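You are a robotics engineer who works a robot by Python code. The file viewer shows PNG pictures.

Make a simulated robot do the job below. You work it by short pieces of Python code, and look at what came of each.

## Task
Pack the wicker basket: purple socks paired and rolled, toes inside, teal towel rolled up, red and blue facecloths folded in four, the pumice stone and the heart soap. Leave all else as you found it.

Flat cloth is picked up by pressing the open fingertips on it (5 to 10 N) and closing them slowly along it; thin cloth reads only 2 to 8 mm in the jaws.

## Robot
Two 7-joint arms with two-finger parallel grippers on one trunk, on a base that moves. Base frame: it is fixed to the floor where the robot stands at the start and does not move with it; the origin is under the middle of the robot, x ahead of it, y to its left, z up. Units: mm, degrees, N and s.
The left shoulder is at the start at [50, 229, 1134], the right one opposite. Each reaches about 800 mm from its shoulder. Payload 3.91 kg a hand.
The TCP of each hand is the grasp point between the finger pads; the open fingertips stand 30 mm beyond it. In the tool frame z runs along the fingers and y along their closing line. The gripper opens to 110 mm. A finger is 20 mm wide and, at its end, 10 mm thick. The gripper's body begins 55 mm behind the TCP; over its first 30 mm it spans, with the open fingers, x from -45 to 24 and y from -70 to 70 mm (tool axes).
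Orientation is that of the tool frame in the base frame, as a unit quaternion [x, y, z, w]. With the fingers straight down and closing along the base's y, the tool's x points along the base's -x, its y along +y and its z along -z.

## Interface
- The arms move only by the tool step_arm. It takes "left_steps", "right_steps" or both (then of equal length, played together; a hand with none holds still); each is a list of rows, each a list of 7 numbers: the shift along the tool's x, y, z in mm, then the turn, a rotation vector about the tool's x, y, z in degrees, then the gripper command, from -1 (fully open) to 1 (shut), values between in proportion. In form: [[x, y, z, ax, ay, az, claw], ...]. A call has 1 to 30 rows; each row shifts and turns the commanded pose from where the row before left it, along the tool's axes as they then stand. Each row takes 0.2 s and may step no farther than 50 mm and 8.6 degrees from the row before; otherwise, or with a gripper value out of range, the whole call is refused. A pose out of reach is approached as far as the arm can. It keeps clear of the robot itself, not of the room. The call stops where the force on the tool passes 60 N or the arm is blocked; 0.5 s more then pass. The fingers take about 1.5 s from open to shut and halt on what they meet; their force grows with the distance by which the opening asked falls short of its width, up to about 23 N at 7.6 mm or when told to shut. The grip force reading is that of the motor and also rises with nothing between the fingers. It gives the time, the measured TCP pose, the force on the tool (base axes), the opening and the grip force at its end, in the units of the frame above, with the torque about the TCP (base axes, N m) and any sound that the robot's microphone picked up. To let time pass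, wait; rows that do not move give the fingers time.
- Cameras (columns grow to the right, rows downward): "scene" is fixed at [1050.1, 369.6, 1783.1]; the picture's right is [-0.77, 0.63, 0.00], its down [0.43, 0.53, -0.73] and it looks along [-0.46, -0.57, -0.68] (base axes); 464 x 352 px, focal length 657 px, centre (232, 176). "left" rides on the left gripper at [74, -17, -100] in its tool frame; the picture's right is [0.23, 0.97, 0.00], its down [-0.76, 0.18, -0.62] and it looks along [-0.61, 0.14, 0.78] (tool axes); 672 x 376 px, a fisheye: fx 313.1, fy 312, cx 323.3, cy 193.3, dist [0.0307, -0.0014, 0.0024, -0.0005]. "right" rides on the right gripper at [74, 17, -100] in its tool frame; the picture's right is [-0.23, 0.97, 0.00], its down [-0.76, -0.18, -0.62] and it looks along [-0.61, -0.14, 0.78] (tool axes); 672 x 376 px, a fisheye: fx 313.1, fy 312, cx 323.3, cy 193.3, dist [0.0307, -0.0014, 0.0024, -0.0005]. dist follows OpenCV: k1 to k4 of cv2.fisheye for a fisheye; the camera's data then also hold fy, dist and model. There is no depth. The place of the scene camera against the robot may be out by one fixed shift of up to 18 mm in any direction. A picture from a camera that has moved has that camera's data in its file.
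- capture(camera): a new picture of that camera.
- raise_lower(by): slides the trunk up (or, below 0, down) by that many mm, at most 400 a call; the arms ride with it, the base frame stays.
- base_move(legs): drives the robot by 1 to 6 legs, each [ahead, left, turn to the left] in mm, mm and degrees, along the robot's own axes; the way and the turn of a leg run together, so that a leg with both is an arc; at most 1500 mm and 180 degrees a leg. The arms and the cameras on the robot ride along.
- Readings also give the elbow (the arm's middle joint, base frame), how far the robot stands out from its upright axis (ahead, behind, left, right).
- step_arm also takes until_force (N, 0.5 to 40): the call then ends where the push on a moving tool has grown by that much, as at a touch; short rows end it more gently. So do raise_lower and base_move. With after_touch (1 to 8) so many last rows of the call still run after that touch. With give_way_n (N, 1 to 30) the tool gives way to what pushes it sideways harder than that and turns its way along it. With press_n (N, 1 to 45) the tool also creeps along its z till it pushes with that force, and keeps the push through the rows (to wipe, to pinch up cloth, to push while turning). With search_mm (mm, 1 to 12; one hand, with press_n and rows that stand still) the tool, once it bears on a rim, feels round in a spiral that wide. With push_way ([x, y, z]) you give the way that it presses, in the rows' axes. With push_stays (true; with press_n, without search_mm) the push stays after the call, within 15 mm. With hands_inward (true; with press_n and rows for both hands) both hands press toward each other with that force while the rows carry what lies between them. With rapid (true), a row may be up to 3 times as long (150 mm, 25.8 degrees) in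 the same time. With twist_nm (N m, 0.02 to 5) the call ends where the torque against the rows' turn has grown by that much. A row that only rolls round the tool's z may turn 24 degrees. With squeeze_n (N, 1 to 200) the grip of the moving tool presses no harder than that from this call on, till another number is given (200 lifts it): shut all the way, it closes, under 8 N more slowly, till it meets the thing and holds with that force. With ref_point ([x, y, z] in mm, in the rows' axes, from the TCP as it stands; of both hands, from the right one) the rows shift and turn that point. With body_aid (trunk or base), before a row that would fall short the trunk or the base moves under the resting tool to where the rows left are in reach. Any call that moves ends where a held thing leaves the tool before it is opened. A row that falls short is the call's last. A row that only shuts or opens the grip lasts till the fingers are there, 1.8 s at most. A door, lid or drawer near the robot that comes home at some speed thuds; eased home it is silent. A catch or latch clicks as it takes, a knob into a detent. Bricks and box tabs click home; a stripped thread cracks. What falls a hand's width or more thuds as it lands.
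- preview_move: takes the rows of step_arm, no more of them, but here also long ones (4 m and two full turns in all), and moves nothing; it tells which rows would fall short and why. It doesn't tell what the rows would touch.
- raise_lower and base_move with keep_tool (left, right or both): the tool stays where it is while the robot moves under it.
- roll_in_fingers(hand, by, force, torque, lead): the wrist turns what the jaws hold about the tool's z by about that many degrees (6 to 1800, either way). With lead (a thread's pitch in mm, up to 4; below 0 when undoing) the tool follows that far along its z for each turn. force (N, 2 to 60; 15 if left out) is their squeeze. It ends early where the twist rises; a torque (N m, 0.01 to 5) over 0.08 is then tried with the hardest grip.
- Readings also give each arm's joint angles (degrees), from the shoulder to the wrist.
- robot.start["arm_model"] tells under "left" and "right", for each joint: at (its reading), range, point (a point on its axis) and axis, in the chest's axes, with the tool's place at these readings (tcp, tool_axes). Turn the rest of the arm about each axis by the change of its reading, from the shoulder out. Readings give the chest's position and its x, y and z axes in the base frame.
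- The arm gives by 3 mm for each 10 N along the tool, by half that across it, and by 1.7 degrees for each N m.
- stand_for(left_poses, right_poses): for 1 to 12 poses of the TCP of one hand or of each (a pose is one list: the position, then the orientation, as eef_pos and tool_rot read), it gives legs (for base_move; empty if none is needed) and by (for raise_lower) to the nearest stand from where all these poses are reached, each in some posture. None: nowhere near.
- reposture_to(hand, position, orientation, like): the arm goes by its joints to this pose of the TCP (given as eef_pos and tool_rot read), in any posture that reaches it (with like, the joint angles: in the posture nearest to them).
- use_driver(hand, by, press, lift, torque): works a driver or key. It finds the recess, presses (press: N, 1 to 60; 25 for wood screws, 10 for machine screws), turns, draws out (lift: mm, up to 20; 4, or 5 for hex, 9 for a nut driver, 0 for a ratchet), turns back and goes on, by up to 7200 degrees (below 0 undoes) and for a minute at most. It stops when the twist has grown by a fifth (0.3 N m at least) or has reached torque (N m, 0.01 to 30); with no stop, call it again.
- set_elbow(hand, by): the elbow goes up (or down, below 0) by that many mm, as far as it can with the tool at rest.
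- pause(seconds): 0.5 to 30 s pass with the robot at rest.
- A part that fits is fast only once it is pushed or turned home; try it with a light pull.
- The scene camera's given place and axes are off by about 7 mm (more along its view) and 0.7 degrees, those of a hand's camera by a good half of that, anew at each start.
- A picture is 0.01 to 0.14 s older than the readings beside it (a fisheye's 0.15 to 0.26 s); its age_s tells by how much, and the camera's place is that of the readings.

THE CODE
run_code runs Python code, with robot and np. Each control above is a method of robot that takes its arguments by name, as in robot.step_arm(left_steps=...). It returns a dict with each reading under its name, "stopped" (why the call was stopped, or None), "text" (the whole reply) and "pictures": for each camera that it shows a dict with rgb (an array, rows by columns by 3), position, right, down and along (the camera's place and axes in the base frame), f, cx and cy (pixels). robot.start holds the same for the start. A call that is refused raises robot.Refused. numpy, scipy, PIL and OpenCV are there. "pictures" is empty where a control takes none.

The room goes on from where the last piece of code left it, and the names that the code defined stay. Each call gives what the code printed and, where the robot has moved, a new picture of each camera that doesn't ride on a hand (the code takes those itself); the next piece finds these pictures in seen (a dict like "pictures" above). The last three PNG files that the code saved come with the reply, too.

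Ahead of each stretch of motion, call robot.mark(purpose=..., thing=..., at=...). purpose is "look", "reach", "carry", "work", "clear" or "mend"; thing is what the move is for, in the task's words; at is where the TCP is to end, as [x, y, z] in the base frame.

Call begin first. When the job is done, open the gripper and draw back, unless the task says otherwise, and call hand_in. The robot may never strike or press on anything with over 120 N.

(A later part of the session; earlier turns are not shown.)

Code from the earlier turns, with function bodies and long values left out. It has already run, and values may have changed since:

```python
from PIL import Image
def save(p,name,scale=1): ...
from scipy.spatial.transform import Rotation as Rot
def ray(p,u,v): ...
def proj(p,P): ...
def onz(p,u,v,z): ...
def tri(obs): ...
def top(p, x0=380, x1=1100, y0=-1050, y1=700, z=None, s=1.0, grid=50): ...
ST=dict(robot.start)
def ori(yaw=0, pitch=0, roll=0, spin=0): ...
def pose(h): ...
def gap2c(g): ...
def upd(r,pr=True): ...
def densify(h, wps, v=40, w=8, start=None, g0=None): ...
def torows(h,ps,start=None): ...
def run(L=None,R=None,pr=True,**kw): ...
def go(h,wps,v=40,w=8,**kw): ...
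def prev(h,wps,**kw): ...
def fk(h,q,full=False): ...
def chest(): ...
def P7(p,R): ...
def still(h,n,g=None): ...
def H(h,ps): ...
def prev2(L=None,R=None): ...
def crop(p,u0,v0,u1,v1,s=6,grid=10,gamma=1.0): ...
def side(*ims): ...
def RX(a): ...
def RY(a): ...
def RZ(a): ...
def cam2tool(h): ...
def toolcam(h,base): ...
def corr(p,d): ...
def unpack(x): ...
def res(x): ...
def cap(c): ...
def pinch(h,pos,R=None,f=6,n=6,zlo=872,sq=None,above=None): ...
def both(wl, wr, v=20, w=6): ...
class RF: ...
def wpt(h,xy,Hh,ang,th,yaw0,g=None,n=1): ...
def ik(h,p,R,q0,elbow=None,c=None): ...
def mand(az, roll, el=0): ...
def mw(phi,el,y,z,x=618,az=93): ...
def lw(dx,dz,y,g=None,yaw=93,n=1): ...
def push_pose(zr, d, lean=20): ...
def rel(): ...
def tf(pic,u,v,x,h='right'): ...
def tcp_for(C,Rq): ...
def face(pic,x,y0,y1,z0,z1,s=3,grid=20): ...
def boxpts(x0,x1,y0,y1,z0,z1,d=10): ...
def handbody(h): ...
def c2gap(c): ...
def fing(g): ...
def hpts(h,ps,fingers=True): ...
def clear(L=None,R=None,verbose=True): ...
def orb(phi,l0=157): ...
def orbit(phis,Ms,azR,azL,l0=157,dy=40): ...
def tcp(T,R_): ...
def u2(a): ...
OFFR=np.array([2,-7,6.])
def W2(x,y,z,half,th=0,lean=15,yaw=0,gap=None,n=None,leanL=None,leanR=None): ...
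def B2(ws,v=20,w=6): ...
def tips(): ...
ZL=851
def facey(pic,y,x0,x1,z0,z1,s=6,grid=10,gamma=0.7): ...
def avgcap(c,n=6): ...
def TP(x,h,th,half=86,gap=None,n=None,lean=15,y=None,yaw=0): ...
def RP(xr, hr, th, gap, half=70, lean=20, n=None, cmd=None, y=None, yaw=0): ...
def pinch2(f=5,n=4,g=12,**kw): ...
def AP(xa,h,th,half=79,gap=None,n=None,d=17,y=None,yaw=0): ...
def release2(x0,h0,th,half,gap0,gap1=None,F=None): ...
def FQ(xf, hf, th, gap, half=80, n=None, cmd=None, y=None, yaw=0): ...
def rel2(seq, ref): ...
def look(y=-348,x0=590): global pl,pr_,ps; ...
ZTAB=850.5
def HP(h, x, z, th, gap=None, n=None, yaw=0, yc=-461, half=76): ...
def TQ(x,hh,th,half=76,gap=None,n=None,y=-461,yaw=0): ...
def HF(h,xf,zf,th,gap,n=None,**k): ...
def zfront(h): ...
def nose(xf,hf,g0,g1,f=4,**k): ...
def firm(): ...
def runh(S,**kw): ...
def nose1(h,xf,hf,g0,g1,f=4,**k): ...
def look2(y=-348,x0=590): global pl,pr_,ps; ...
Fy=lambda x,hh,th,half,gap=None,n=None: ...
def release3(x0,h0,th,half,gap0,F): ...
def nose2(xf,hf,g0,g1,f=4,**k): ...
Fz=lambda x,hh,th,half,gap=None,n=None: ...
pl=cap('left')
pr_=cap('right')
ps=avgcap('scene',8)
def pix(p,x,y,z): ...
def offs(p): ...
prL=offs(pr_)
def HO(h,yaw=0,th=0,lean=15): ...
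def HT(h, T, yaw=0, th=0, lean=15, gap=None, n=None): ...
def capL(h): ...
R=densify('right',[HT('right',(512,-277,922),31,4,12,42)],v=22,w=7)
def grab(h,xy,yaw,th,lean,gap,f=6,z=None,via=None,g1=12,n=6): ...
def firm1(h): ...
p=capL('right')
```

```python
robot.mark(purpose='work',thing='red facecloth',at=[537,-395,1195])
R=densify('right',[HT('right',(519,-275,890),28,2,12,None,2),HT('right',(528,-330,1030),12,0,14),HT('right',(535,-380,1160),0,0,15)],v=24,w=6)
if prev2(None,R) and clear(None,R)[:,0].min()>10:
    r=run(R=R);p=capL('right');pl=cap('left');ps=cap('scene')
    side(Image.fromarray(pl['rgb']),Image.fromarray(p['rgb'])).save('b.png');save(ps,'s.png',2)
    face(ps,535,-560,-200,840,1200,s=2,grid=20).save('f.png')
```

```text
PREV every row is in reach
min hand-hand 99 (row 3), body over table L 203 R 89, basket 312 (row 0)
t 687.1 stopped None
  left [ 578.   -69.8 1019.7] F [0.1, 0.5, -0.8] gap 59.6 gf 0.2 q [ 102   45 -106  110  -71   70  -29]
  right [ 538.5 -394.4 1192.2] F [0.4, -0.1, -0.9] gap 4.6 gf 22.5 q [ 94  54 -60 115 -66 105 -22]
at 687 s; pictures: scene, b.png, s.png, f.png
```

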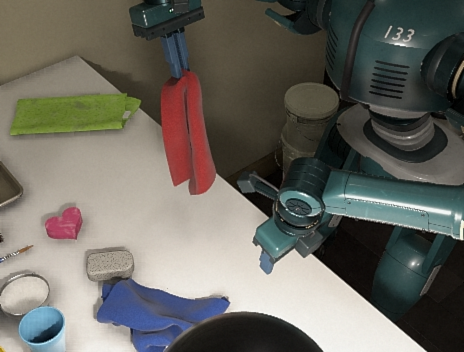

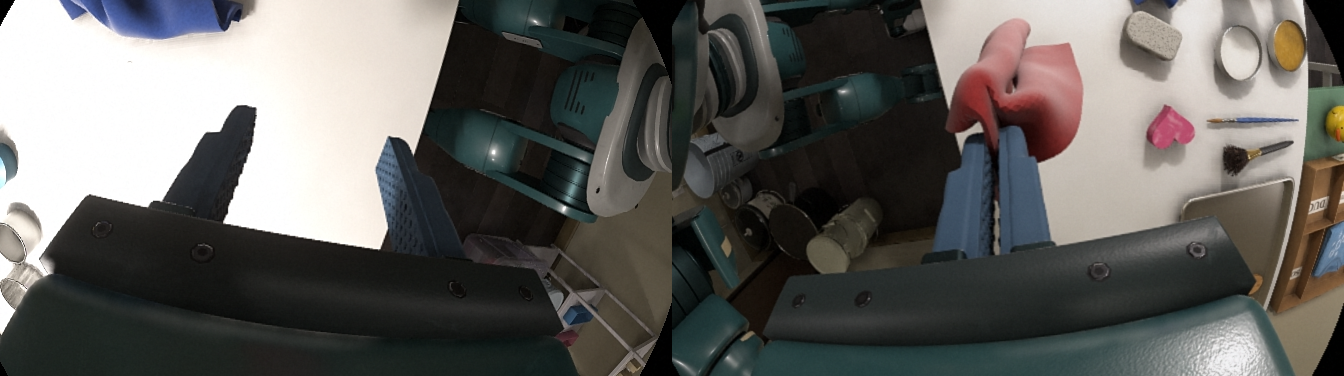

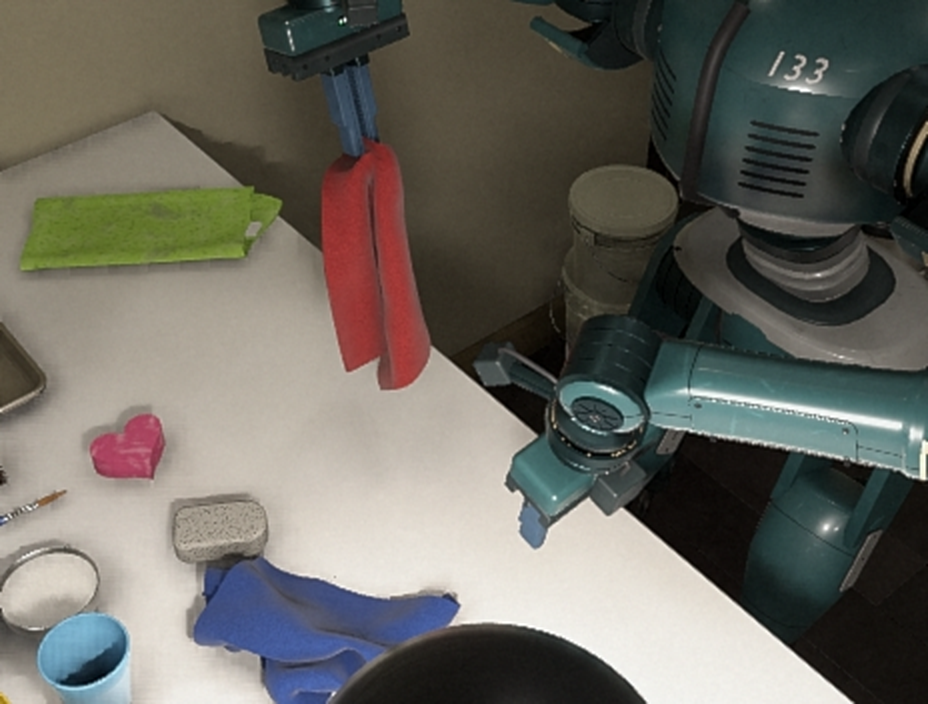

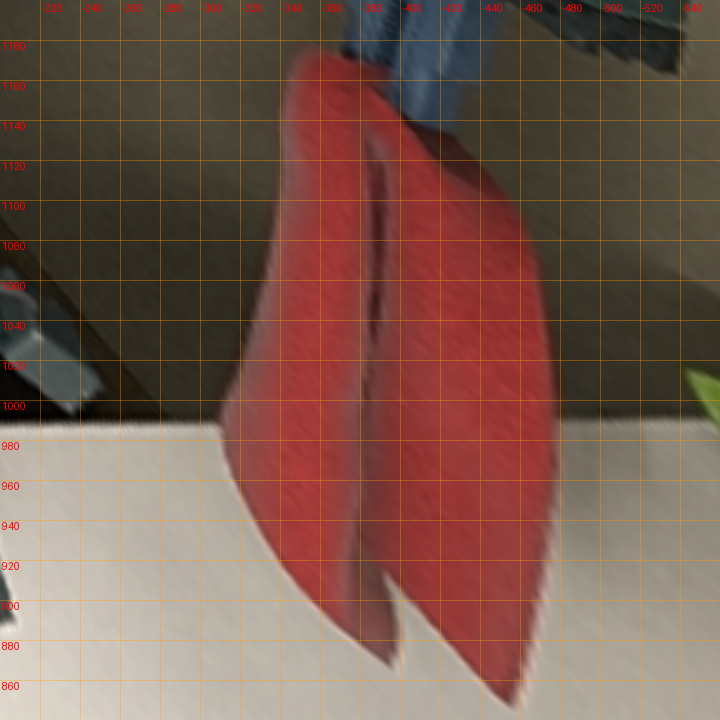

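```python
out=[]
for i in range(2):
    p=capL('right');ps=cap('scene')
    out.append(side(crop(p,260,0,430,180,s=4,gamma=0.7),crop(ps,140,60,240,205,s=5,gamma=0.7)))
out[0].save('a.png');out[1].save('b.png');print(ST['t'])
```

```text
687.1
at 690 s; pictures: a.png, b.png
```

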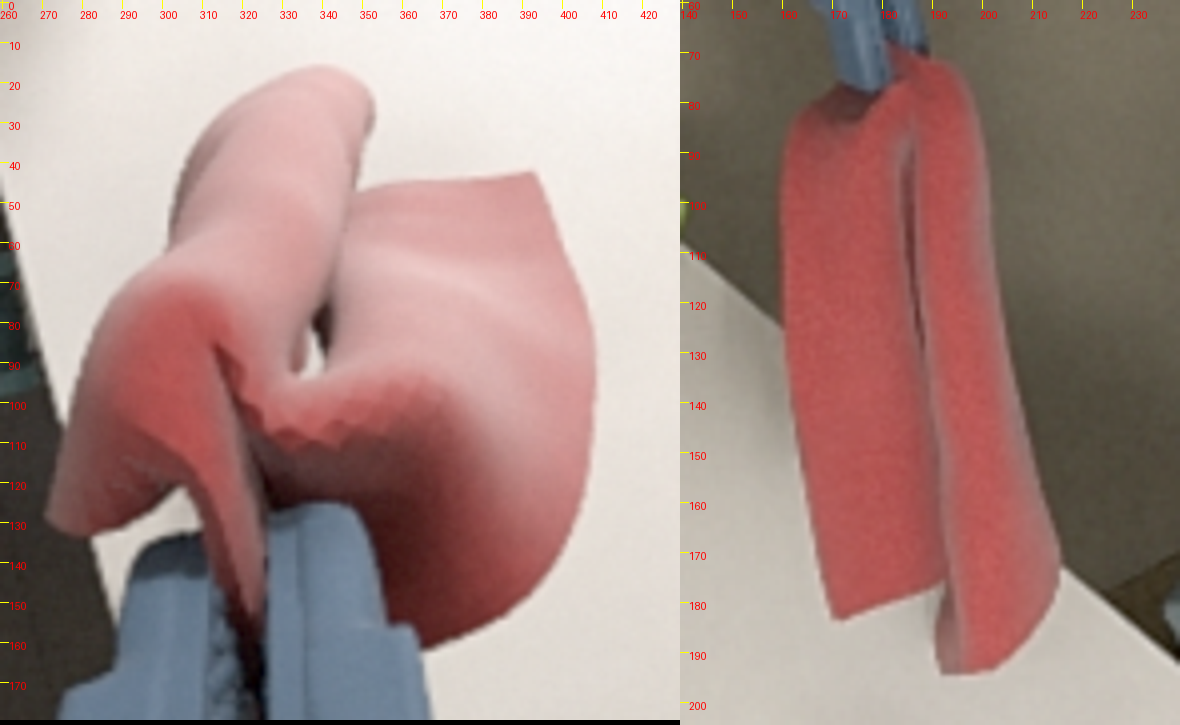

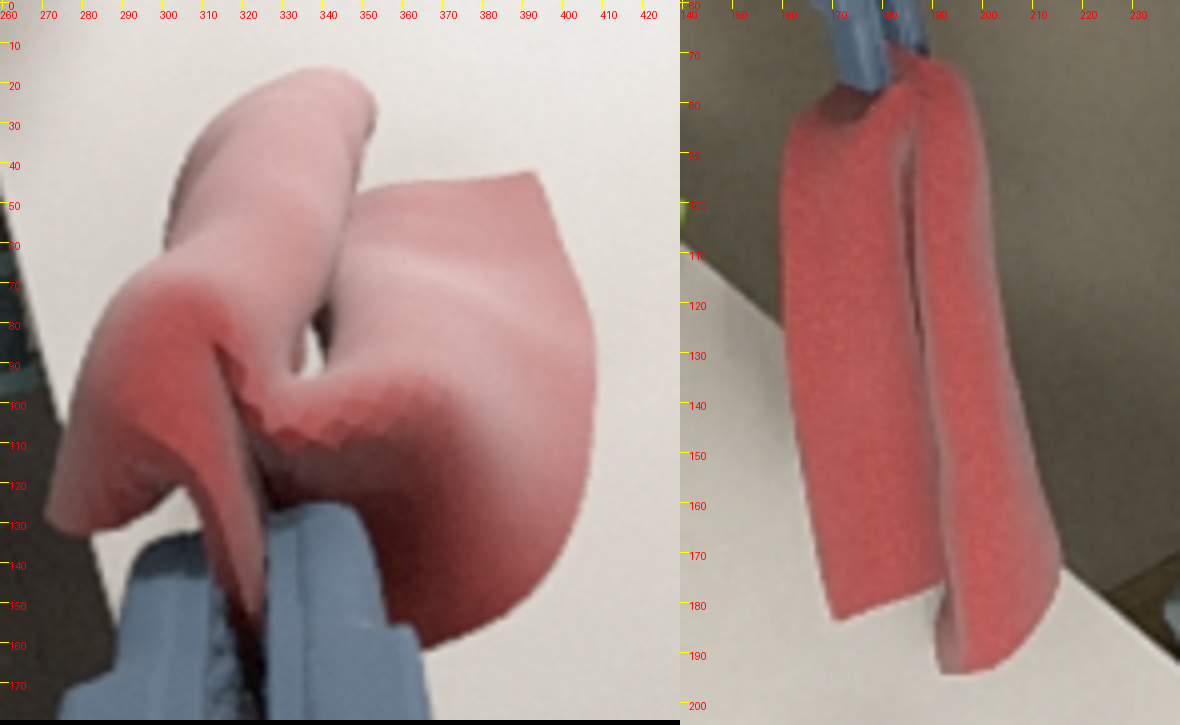

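```python
C2,e=tri([(p,392.5,42),(ps,170,183.2)]);print(C2,e)
print(tri([(p,348,47),(ps,192,175)]))
o=tips();T=o['right'];print(C2-T)
rel=Rot.from_euler('z',90,degrees=True).apply(C2-T);print(rel)
T2=np.array([540,-330,1150.]);C2n=T2+rel;print(C2n)
R=densify('right',[HT('right',T2,88,0,12)],v=15,w=5)
L=densify('left',[HT('left',C2n+[0,75,25],0,0,88,50)],v=20,w=5)
prev2(L,R);o=clear(L,R)
```

```text
[ 606.7 -336.9  984.2] [6.5, 6.5]
(array([ 562.8, -332.9,  981.5]), [5.3, 5.3])
tips [574.9 -77.6 990.9] [ 536.3 -379.8 1157.2] dist 347.1
[  70.39404319   42.88584372 -172.98298824]
[ -42.88584372   70.39404319 -172.98298824]
[ 497.11415628 -259.60595681  977.01701176]
PREV every row is in reach
min hand-hand 193 (row 17), body over table L 109 R 373, basket 195 (row 13)
at 691 s; pictures: scene
```

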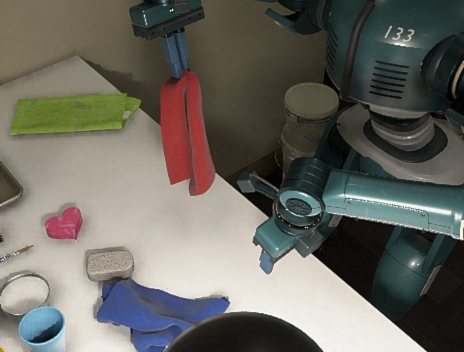

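```python
T2=np.array([575,-330,1150.]);C2n=T2+rel;print(C2n)
robot.mark(purpose='reach',thing='red facecloth',at=list(map(float,(C2n+[0,105,25]).round())))
L,R=both([HT('left',C2n+[0,75,25],0,0,86,56)],[HT('right',T2,88,0,12)],v=18,w=5)
if prev2(L,R) and clear(L,R)[:,0].min()>10:
    r=run(L,R);tips()
```

```text
[ 532.11415628 -259.60595681  977.01701176]
PREV every row is in reach
min hand-hand 192 (row 17), body over table L 112 R 373, basket 197 (row 16)
t 694.9 stopped None
  left [ 532.1 -154.5 1005. ] F [-0.2, 1.0, -1.0] gap 56.6 gf 0.1 q [  44   55  -72  114  -25   34 -100]
  right [ 582.8 -337.1 1185.7] F [0.2, -0.1, -0.7] gap 4.6 gf 23.2 q [ 113   34  -92   94  -59  105 -114]
tips [ 532.1 -184.4 1003. ] [ 574.5 -329.8 1150.4] dist 211.3
at 695 s; pictures: scene
```

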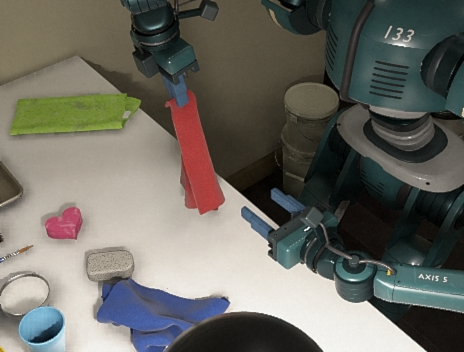

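```python
p=capL('right');pl=cap('left');ps=cap('scene')
save(pl,'l.png',1.5);side(crop(p,240,0,450,200,s=4,gamma=0.7),crop(ps,140,70,290,230,s=5,gamma=0.7)).save('b.png')
```

```text
at 695 s; pictures: l.png, b.png
```

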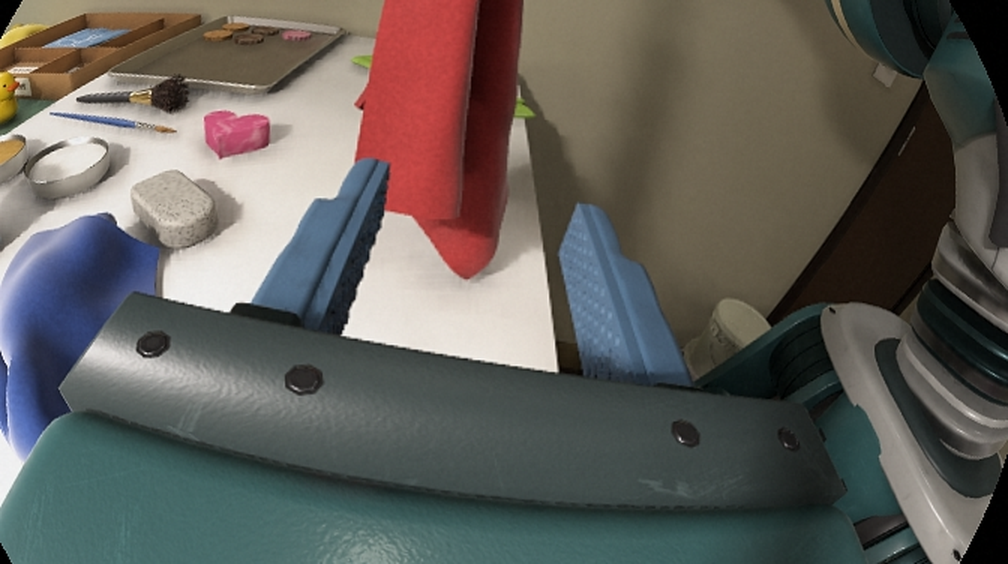

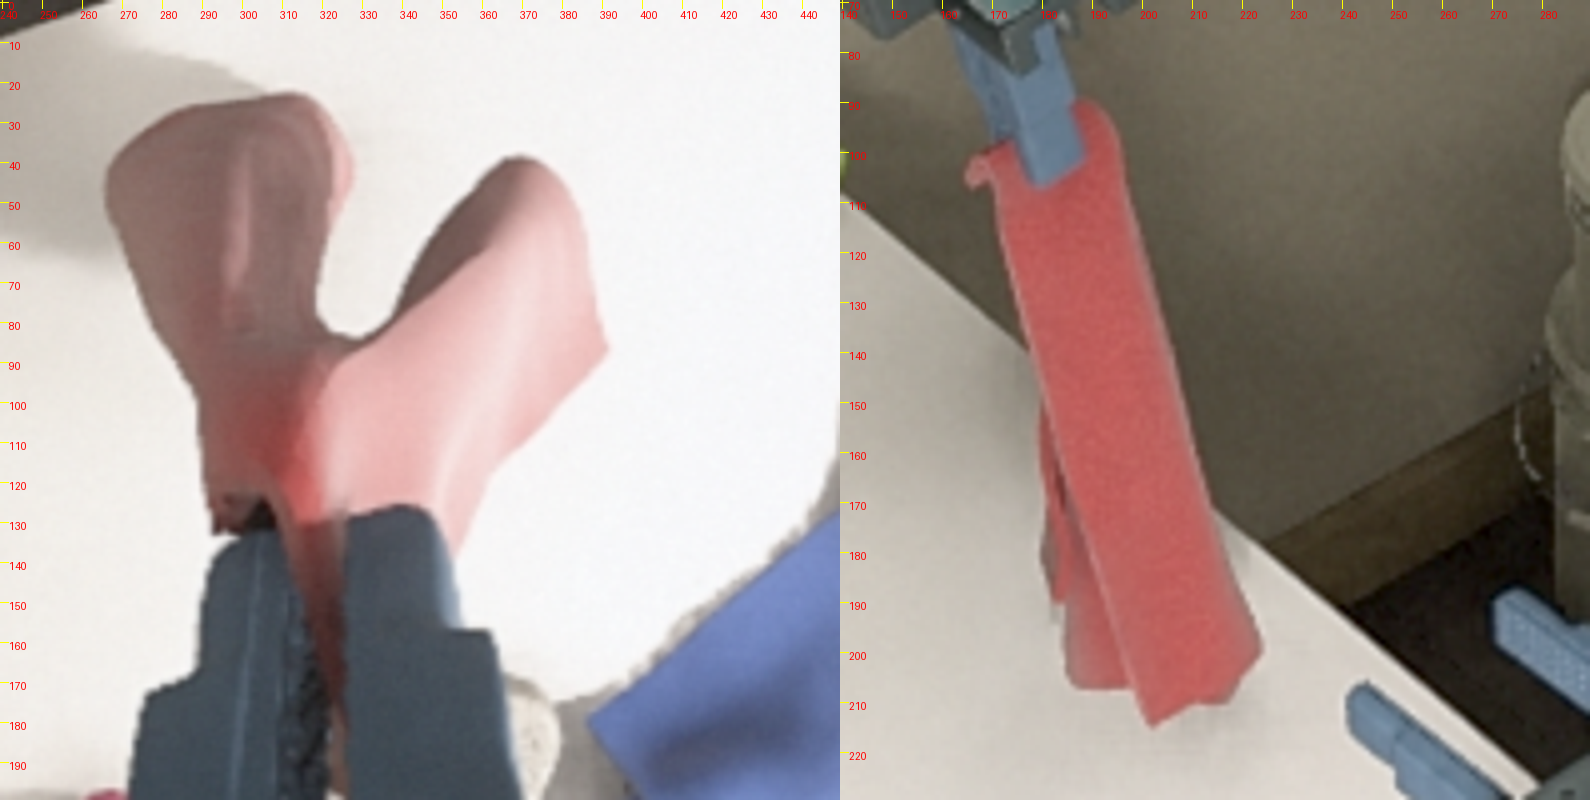

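```python
C2,e=tri([(p,391.5,87),(ps,202,214.5)]);print(C2,e)
A_,e=tri([(p,369,38),(pl,305.5,144.5)]);print(A_,e)
print(tri([(p,369,38),(ps,224,199)]))
print(tri([(p,384,62),(pl,274,143)]))
print(proj(pl,C2))
# bottom edge as seen by the left camera, put on the height of the corner
for u,v in [(305.5,144.5),(290,145),(274,143),(257,140)]: print(onz(pl,u,v,C2[2]).round(0))
for u,v in [(391.5,87),(386,62),(380,45),(369,38),(355,48)]: print(onz(p,u,v,C2[2]).round(0))
crop(pl,200,0,400,200,s=4).save('l.png')
```

```text
[ 590.5 -271.9  945.9] [4.0, 4.0]
[ 531.6 -280.7  934.3] [1.4, 1.4]
(array([ 532.8, -282.9,  939.4]), [3.2, 3.2])
(array([ 559. , -270.7,  936.5]), [0.6, 0.6])
[236.34640135 124.97311442]
[ 534. -263.  946.]
[ 545. -259.  946.]
[ 557. -257.  946.]
[ 570. -257.  946.]
[ 587. -269.  946.]
[ 559. -270.  946.]
[ 540. -272.  946.]
[ 530. -282.  946.]
[ 537. -299.  946.]
at 695 s; pictures: l.png
```

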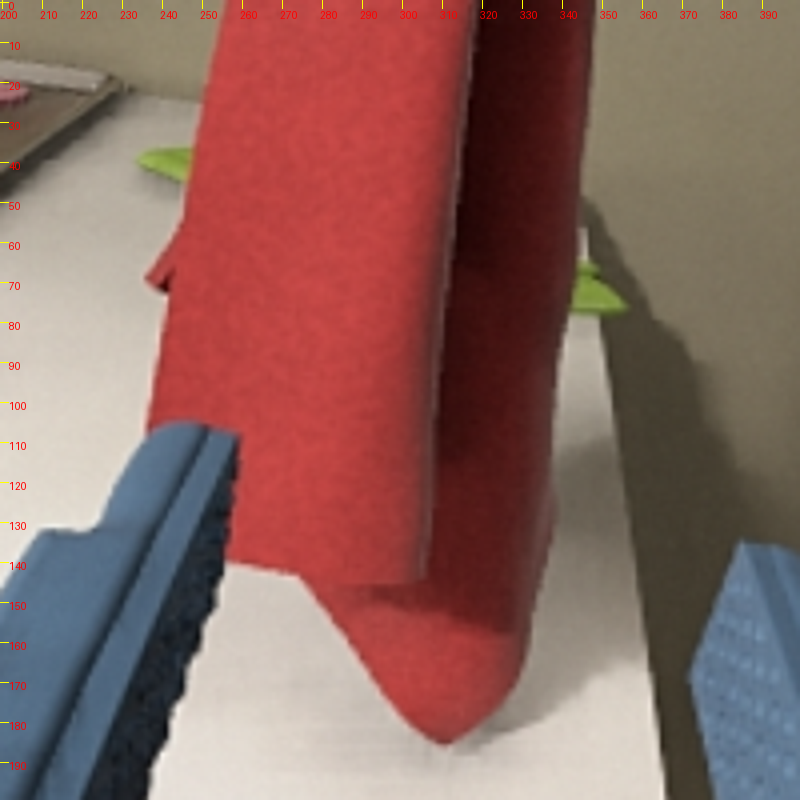

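```python
T=tips()['right'];C2=np.array([590,-271,941.])
for ry in (105,115,122):
    R=densify('right',[HT('right',(540,-330,1165),ry,0,12)],v=15,w=5);print(ry,end=' ');prev2(None,R)
for ly,ln in [(-30,86),(-40,86),(-50,86),(-50,75),(-60,75)]:
    L=densify('left',[HT('left',(540,-280,975),ly,0,ln,56)],v=15,w=5);print(ly,ln,end=' ');prev2(L,None)
```

```text
tips [ 532.1 -184.4 1003. ] [ 574.5 -329.8 1150.4] dist 211.3
105 PREV every row is in reach
115 PREV every row is in reach
122 PREV every row is in reach
-30 86 PREV every row is in reach
-40 86 PREV every row is in reach
-50 86 PREV every row is in reach
-50 75 PREV every row is in reach
-60 75 PREV every row is in reach
at 696 s; pictures: scene
```

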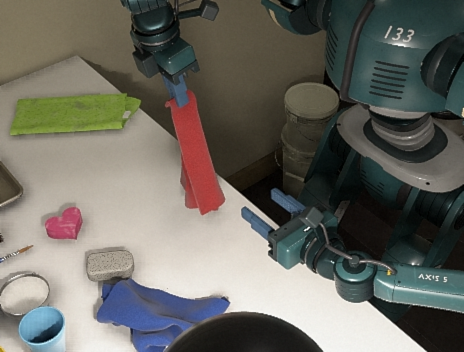

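```python
T2=np.array([555,-330,1165.]);C2n=T2+Rot.from_euler('z',32,degrees=True).apply(C2-T);print(C2n)
u=np.array([.707,.707,0])
robot.mark(purpose='reach',thing='red facecloth',at=list(map(float,(C2n+75*u+[0,0,22]).round())))
L,R=both([HT('left',C2n+45*u+[0,0,22],-45,0,86,56)],[HT('right',T2,120,0,12)],v=12,w=5)
if prev2(L,R) and clear(L,R)[:,0].min()>10:
    r=run(L,R);tips()
```

```text
[ 536.94392751 -271.92330492  955.63751348]
PREV every row is in reach
min hand-hand 179 (row 5), body over table L 88 R 374, basket 205 (row 0)
t 698.8 stopped None
  left [ 589.8 -220.   979. ] F [-0.4, 1.0, -1.0] gap 56.6 gf 0.0 q [  63   14  -80   54  -28   94 -104]
  right [ 562.1 -333.5 1200.3] F [0.2, 0.2, -0.8] gap 4.6 gf 23.4 q [ 119   32  -94   97  -57  107 -142]
tips [ 568.6 -241.1  976.8] [ 554.7 -329.6 1165. ] dist 208.5
at 699 s; pictures: scene
```

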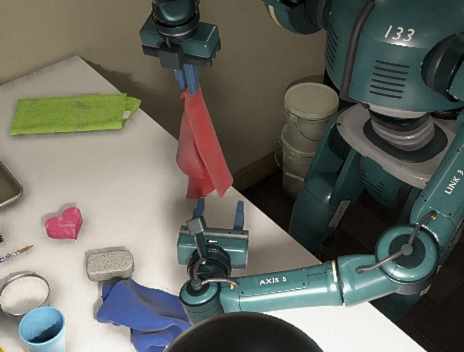

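```python
p=capL('right');pl=cap('left');ps=cap('scene')
crop(pl,200,0,450,260,s=3).save('l.png');side(crop(p,240,0,450,200,s=4,gamma=0.7),crop(ps,140,70,290,230,s=5,gamma=0.7)).save('b.png')
```

```text
at 699 s; pictures: l.png, b.png
```

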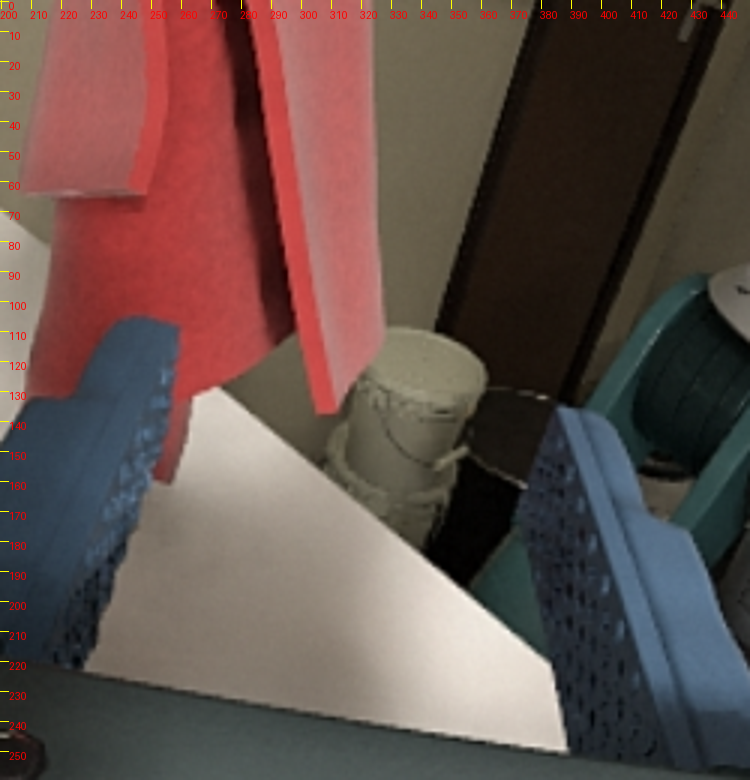

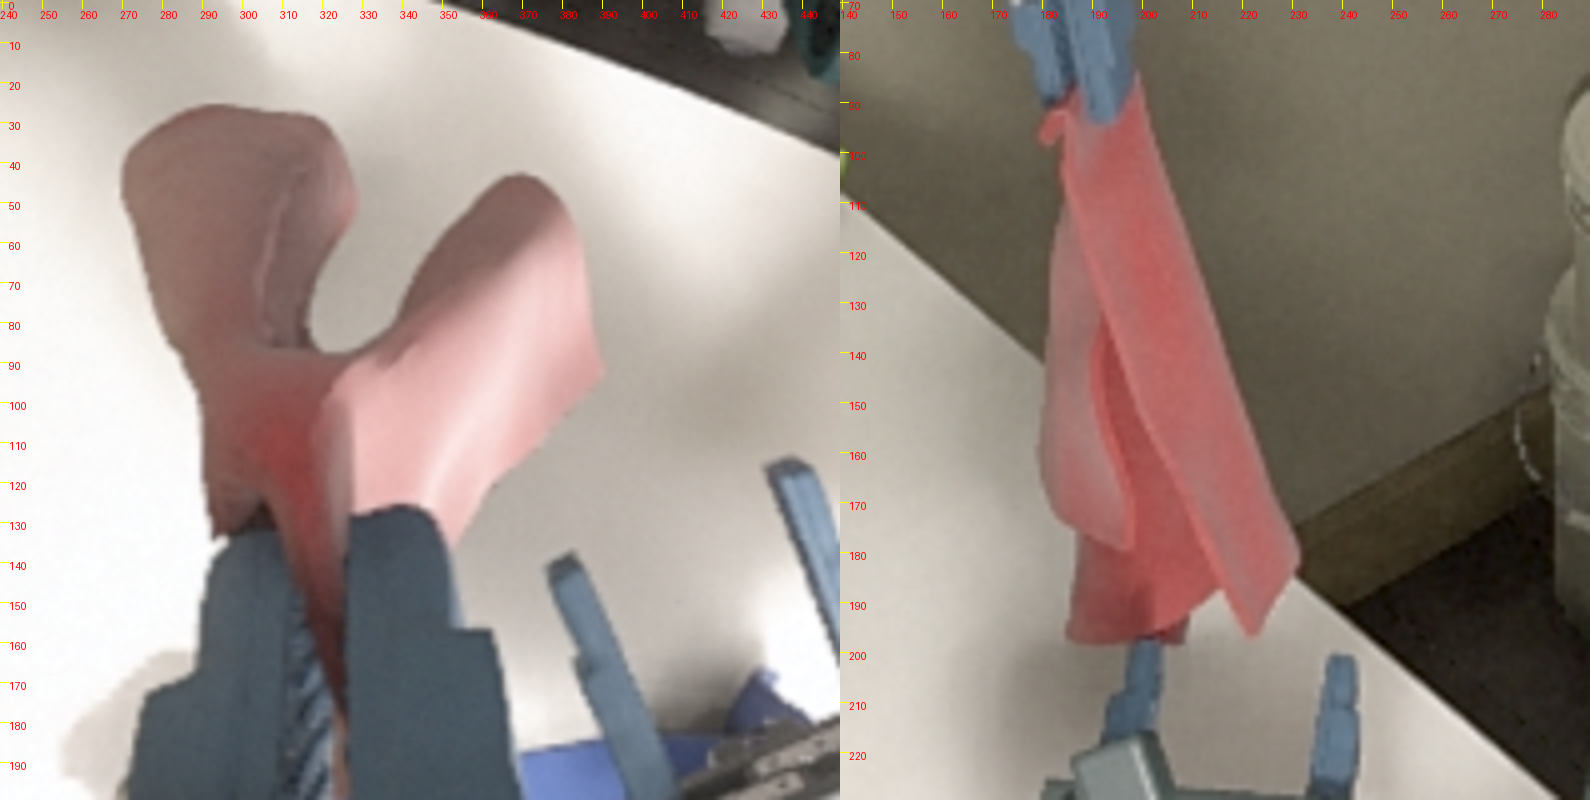

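```python
C2,e=tri([(pl,308.5,137),(ps,222,196.5)]);print(C2,e,tri([(pl,308.5,137),(p,391,93)]))
E2,e=tri([(pl,297,75),(ps,211,175)]);print(E2,e)
Rl=pose('left')[1];tl=tips()['left'];print('corner in tool axes from tips',Rl.inv().apply(C2-tl).round(1))
tgt=C2-24*u+[0,0,21]+np.array([.707,-.707,0])*4
robot.mark(purpose='reach',thing='red facecloth',at=list(map(float,(tgt+30*u).round())))
L=densify('left',[HT('left',tgt,-45,0,86,40)],v=10,w=5)
if prev2(L,None):
    r=run(L=L);tips()
    p=capL('right');pl=cap('left');ps=cap('scene')
    crop(pl,200,0,450,260,s=3).save('l.png');side(crop(p,240,0,450,200,s=4,gamma=0.7),crop(ps,140,70,290,230,s=5,gamma=0.7)).save('b.png')
```

```text
[ 540.6 -278.1  950.5] [4.4, 4.4] (array([ 541.6, -270.2,  951.9]), [1.4, 1.4])
[ 535.3 -310.   978.4] [7.3, 7.3]
tips [ 568.6 -241.1  976.8] [ 554.7 -329.6 1165. ] dist 208.5
corner in tool axes from tips [-22.7  -6.6  47.8]
PREV every row is in reach
t 701.5 stopped None
  left [ 547.4 -276.7  974.4] F [-0.3, 0.7, -1.0] gap 41.6 gf 0.0 q [  60   12  -81   63  -30   84 -101]
  right [ 562.3 -333.7 1200.1] F [0.1, 0.2, -0.7] gap 4.6 gf 23.2 q [ 119   32  -94   97  -57  107 -142]
tips [ 526.2 -297.8  972.5] [ 554.9 -329.8 1164.8] dist 197.0
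at 702 s; pictures: scene, l.png, b.png
```

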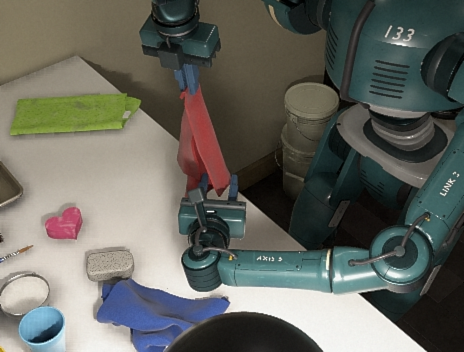

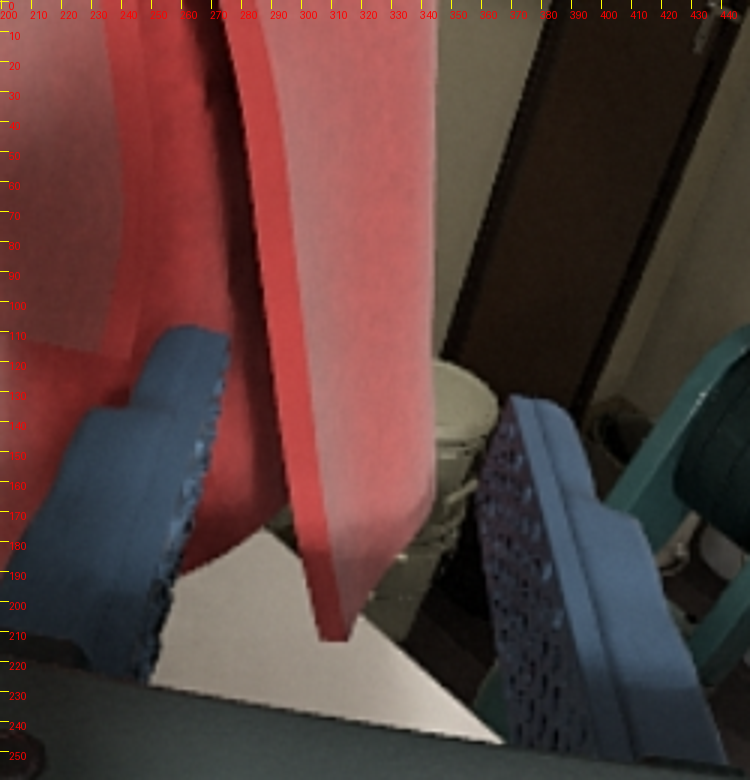

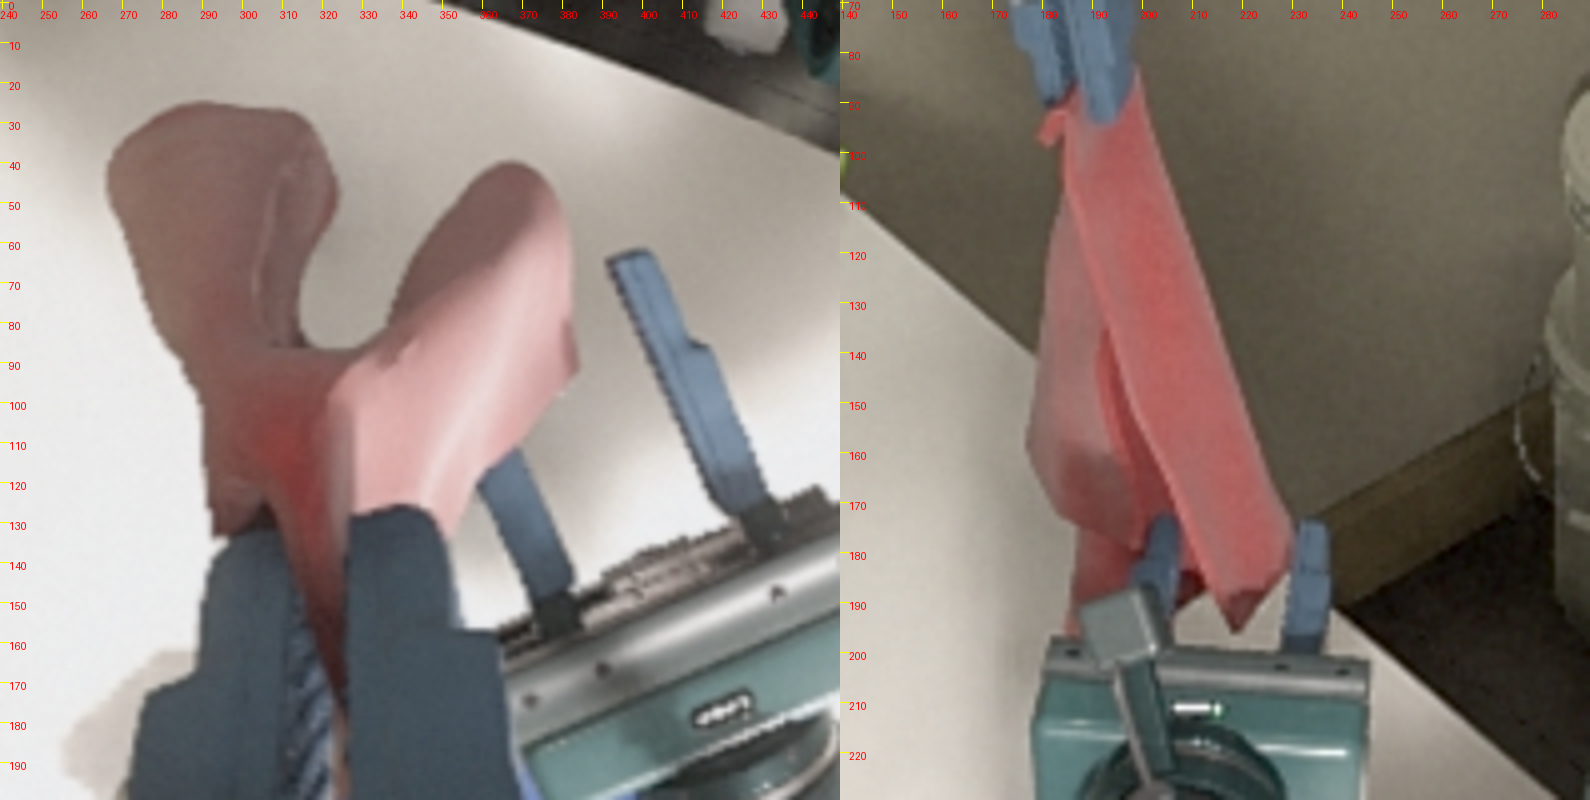

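```python
r=run(L=still('left',2,14)+[(*pose('left'),1.0)]*2)
if ST['left_grip_force']<12: firm1('left')
if ST['left_finger_gap']>1:
    robot.mark(purpose='work',thing='red facecloth',at=[570,-295,1140])
    wl=[HT('left',(548,-235,1020),-25,0,62),HT('left',(570,-198,1108),0,-10,10)]
    wr=[HT('right',(562,-358,1148),105,10,0),HT('right',(570,-388,1112),90,22,-22)]
    L,R=both(wl,wr,v=14,w=5);print(len(L))
    if prev2(L,R) and clear(L,R)[:,0].min()>10:
        r=run(L,R);tips()
        p=capL('right');pl=cap('left');ps=cap('scene')
        side(Image.fromarray(pl['rgb']),Image.fromarray(p['rgb'])).save('b.png');save(ps,'s.png',2)
```

```text
t 708.4 stopped None
  left [ 547.8 -276.6  974. ] F [-0.4, 0.9, -0.8] gap 4.6 gf 2.6 q [  60   12  -81   62  -30   84 -101]
  right [ 562.3 -333.8 1200.1] F [0.0, 0.2, -0.7] gap 4.6 gf 23.2 q [ 119   32  -94   97  -57  107 -142]
t 709.4 stopped None
  left [ 547.8 -276.6  974. ] F [-0.5, 0.8, -1.0] gap 3.2 gf 20.4 q [  60   12  -81   62  -30   84 -101]
  right [ 562.3 -333.8 1200.1] F [0.0, 0.1, -0.8] gap 4.6 gf 22.7 q [ 119   32  -94   97  -57  107 -142]
19
PREV every row is in reach
min hand-hand 86 (row 17), body over table L 93 R 300, basket 322 (row 5)
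t 713.8 stopped None
  left [ 574.5 -193.1 1137.3] F [0.0, -0.7, -0.9] gap 3.2 gf 20.9 q [ 116   20 -103   93  -53   80  -21]
  right [ 560.4 -405.1 1143.9] F [0.0, 0.9, 0.7] gap 4.8 gf 22.7 q [ 113   72  -93  131  -82   70 -114]
tips [ 569.4 -198.1 1108.2] [ 569.7 -387.8 1112.1] dist 189.7
at 714 s; pictures: scene, b.png, s.png
```

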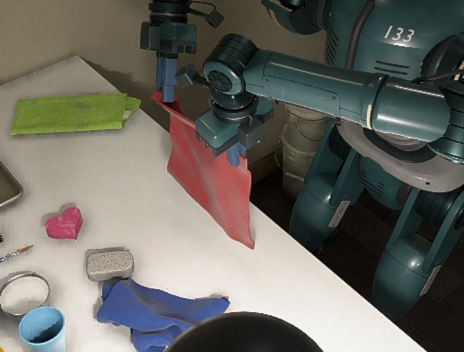

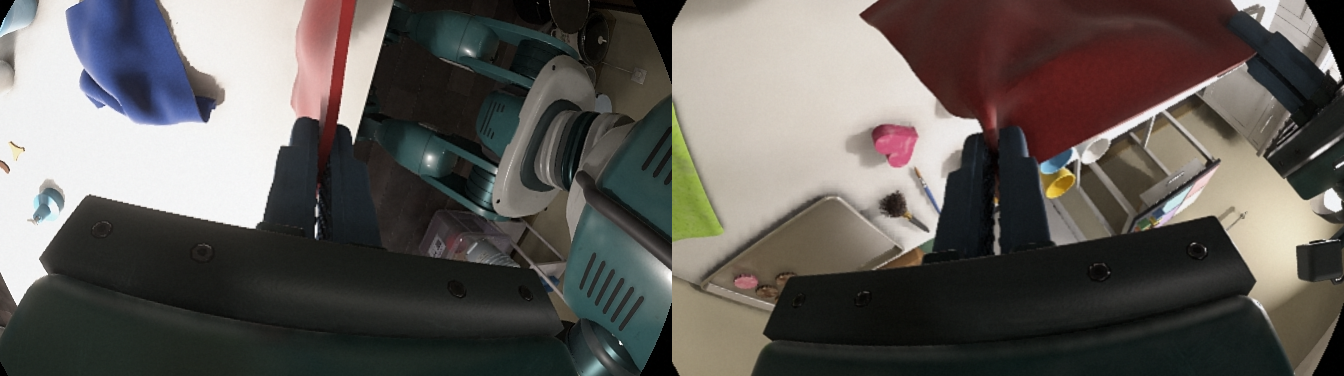

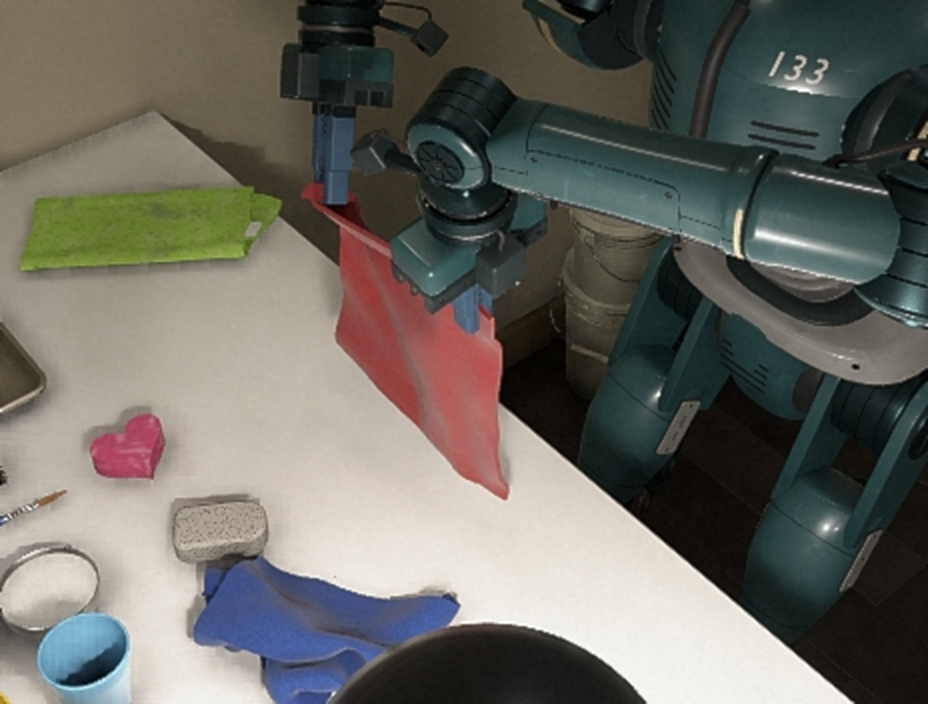

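```python
p=capL('right');pl=cap('left');ps=cap('scene')
side(crop(pl,260,0,380,140,s=5),crop(p,170,0,400,190,s=4,gamma=0.6)).save('b.png');crop(ps,140,80,280,260,s=5).save('s.png')
print(tri([(pl,291.5,103),(ps,254,249)]),tri([(p,189,15),(ps,168,171)]))
```

```text
(array([ 560.3, -170.3,  922.4]), [1.5, 1.5]) (array([ 556.8, -425.7,  919.9]), [4.0, 4.0])
at 715 s; pictures: b.png, s.png
```

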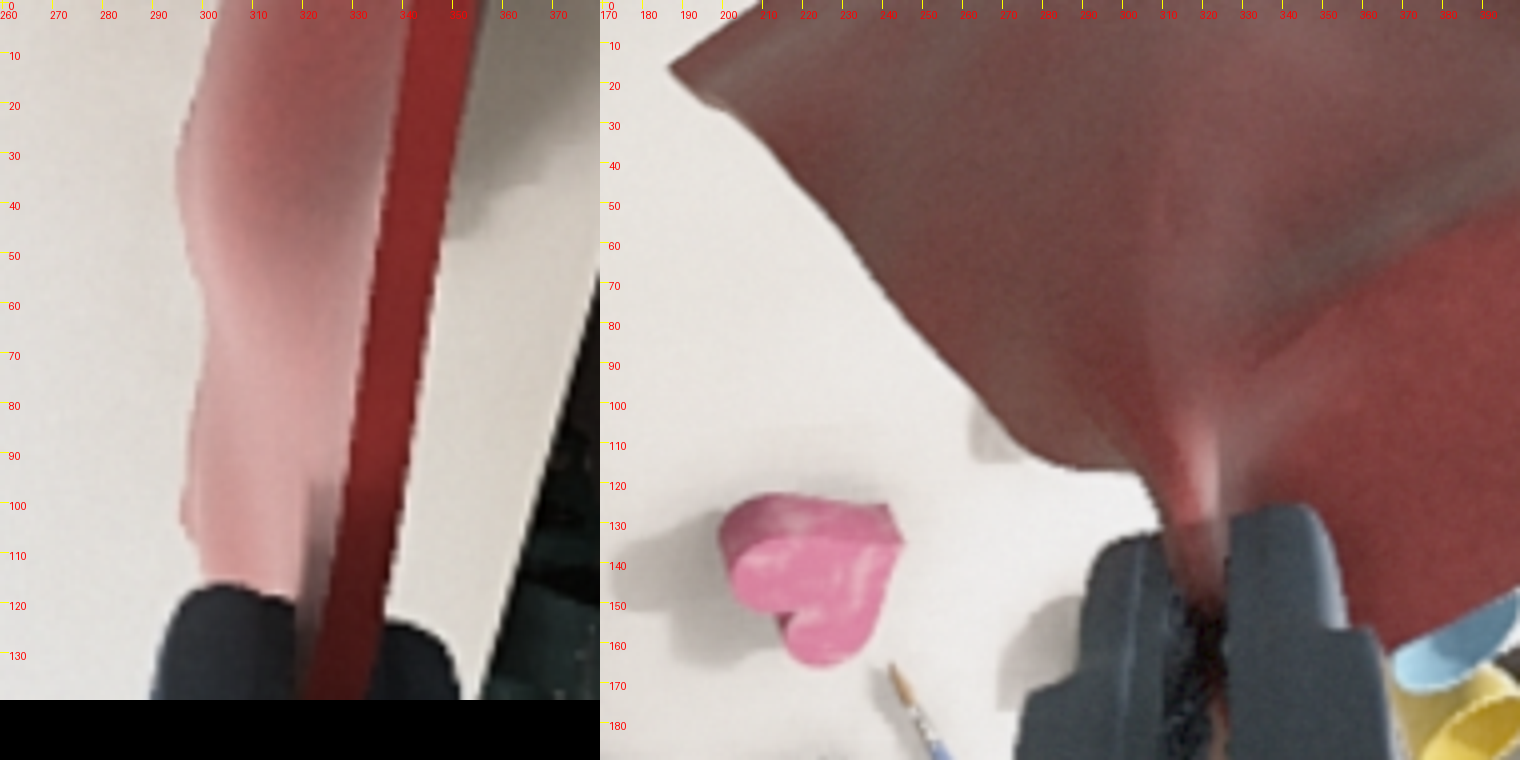

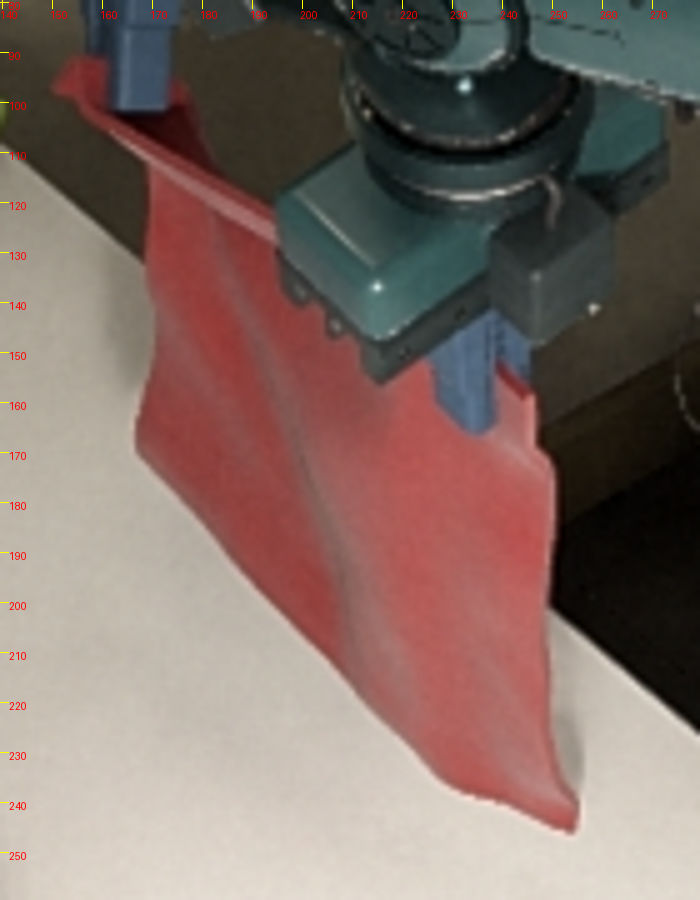

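```python
def RD2(x,hh,thL,lnR,thR=20,yL=-298,yR=-488,dxR=0,dzR=3,gL=None,gR=None,n=None):
    return HT('left',(x,yL,ZL+hh),0,thL,10,gL,n),HT('right',(x+dxR,yR,ZL+hh+dzR),90,thR,lnR,gR,n)
robot.mark(purpose='work',thing='red facecloth',at=[495,-393,990])
ws=[RD2(610,240,0,-25,yL=-280,yR=-470),RD2(622,215,6,-28),RD2(596,192,10,-28),RD2(555,160,12,-28),RD2(518,130,8,-25),RD2(494,110,0,-20)]
L,R=B2(ws,v=16,w=5);print(len(L))
def lookc(x0=440,x1=680,y0=-560,y1=-230):
    global p,pl,ps
    p=capL('right');pl=cap('left');ps=avgcap('scene',4)
    side(Image.fromarray(pl['rgb']),Image.fromarray(p['rgb'])).save('b.png')
    side(top(pl,x0,x1,y0,y1,z=857,s=2,grid=20),top(p,x0,x1,y0,y1,z=857,s=2,grid=20)).save('t.png')
    side(crop(ps,110,110,290,270,s=4),top(ps,x0,x1,y0,y1,z=858,s=2,grid=20)).save('s.png')
if prev2(L,R) and clear(L,R)[:,0].min()>10:
    r=run(L,R);tips();lookc()
```

```text
21
PREV every row is in reach
min hand-hand 81 (row 15), body over table L 186 R 156, basket 490 (row 0)
t 719.5 stopped None
  left [ 493.8 -293.2  990.9] F [0.5, -0.9, -0.5] gap 3.2 gf 21.1 q [ 112    0 -114  106  -76   52    8]
  right [ 485.7 -505.6  996.5] F [0.1, 1.2, 0.2] gap 4.8 gf 23.0 q [  97  102 -107  140  -97   57 -138]
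tips [ 493.9 -298.6  961.4] [ 494.1 -489.1  964. ] dist 190.5
at 720 s; pictures: scene, b.png, t.png, s.png
```

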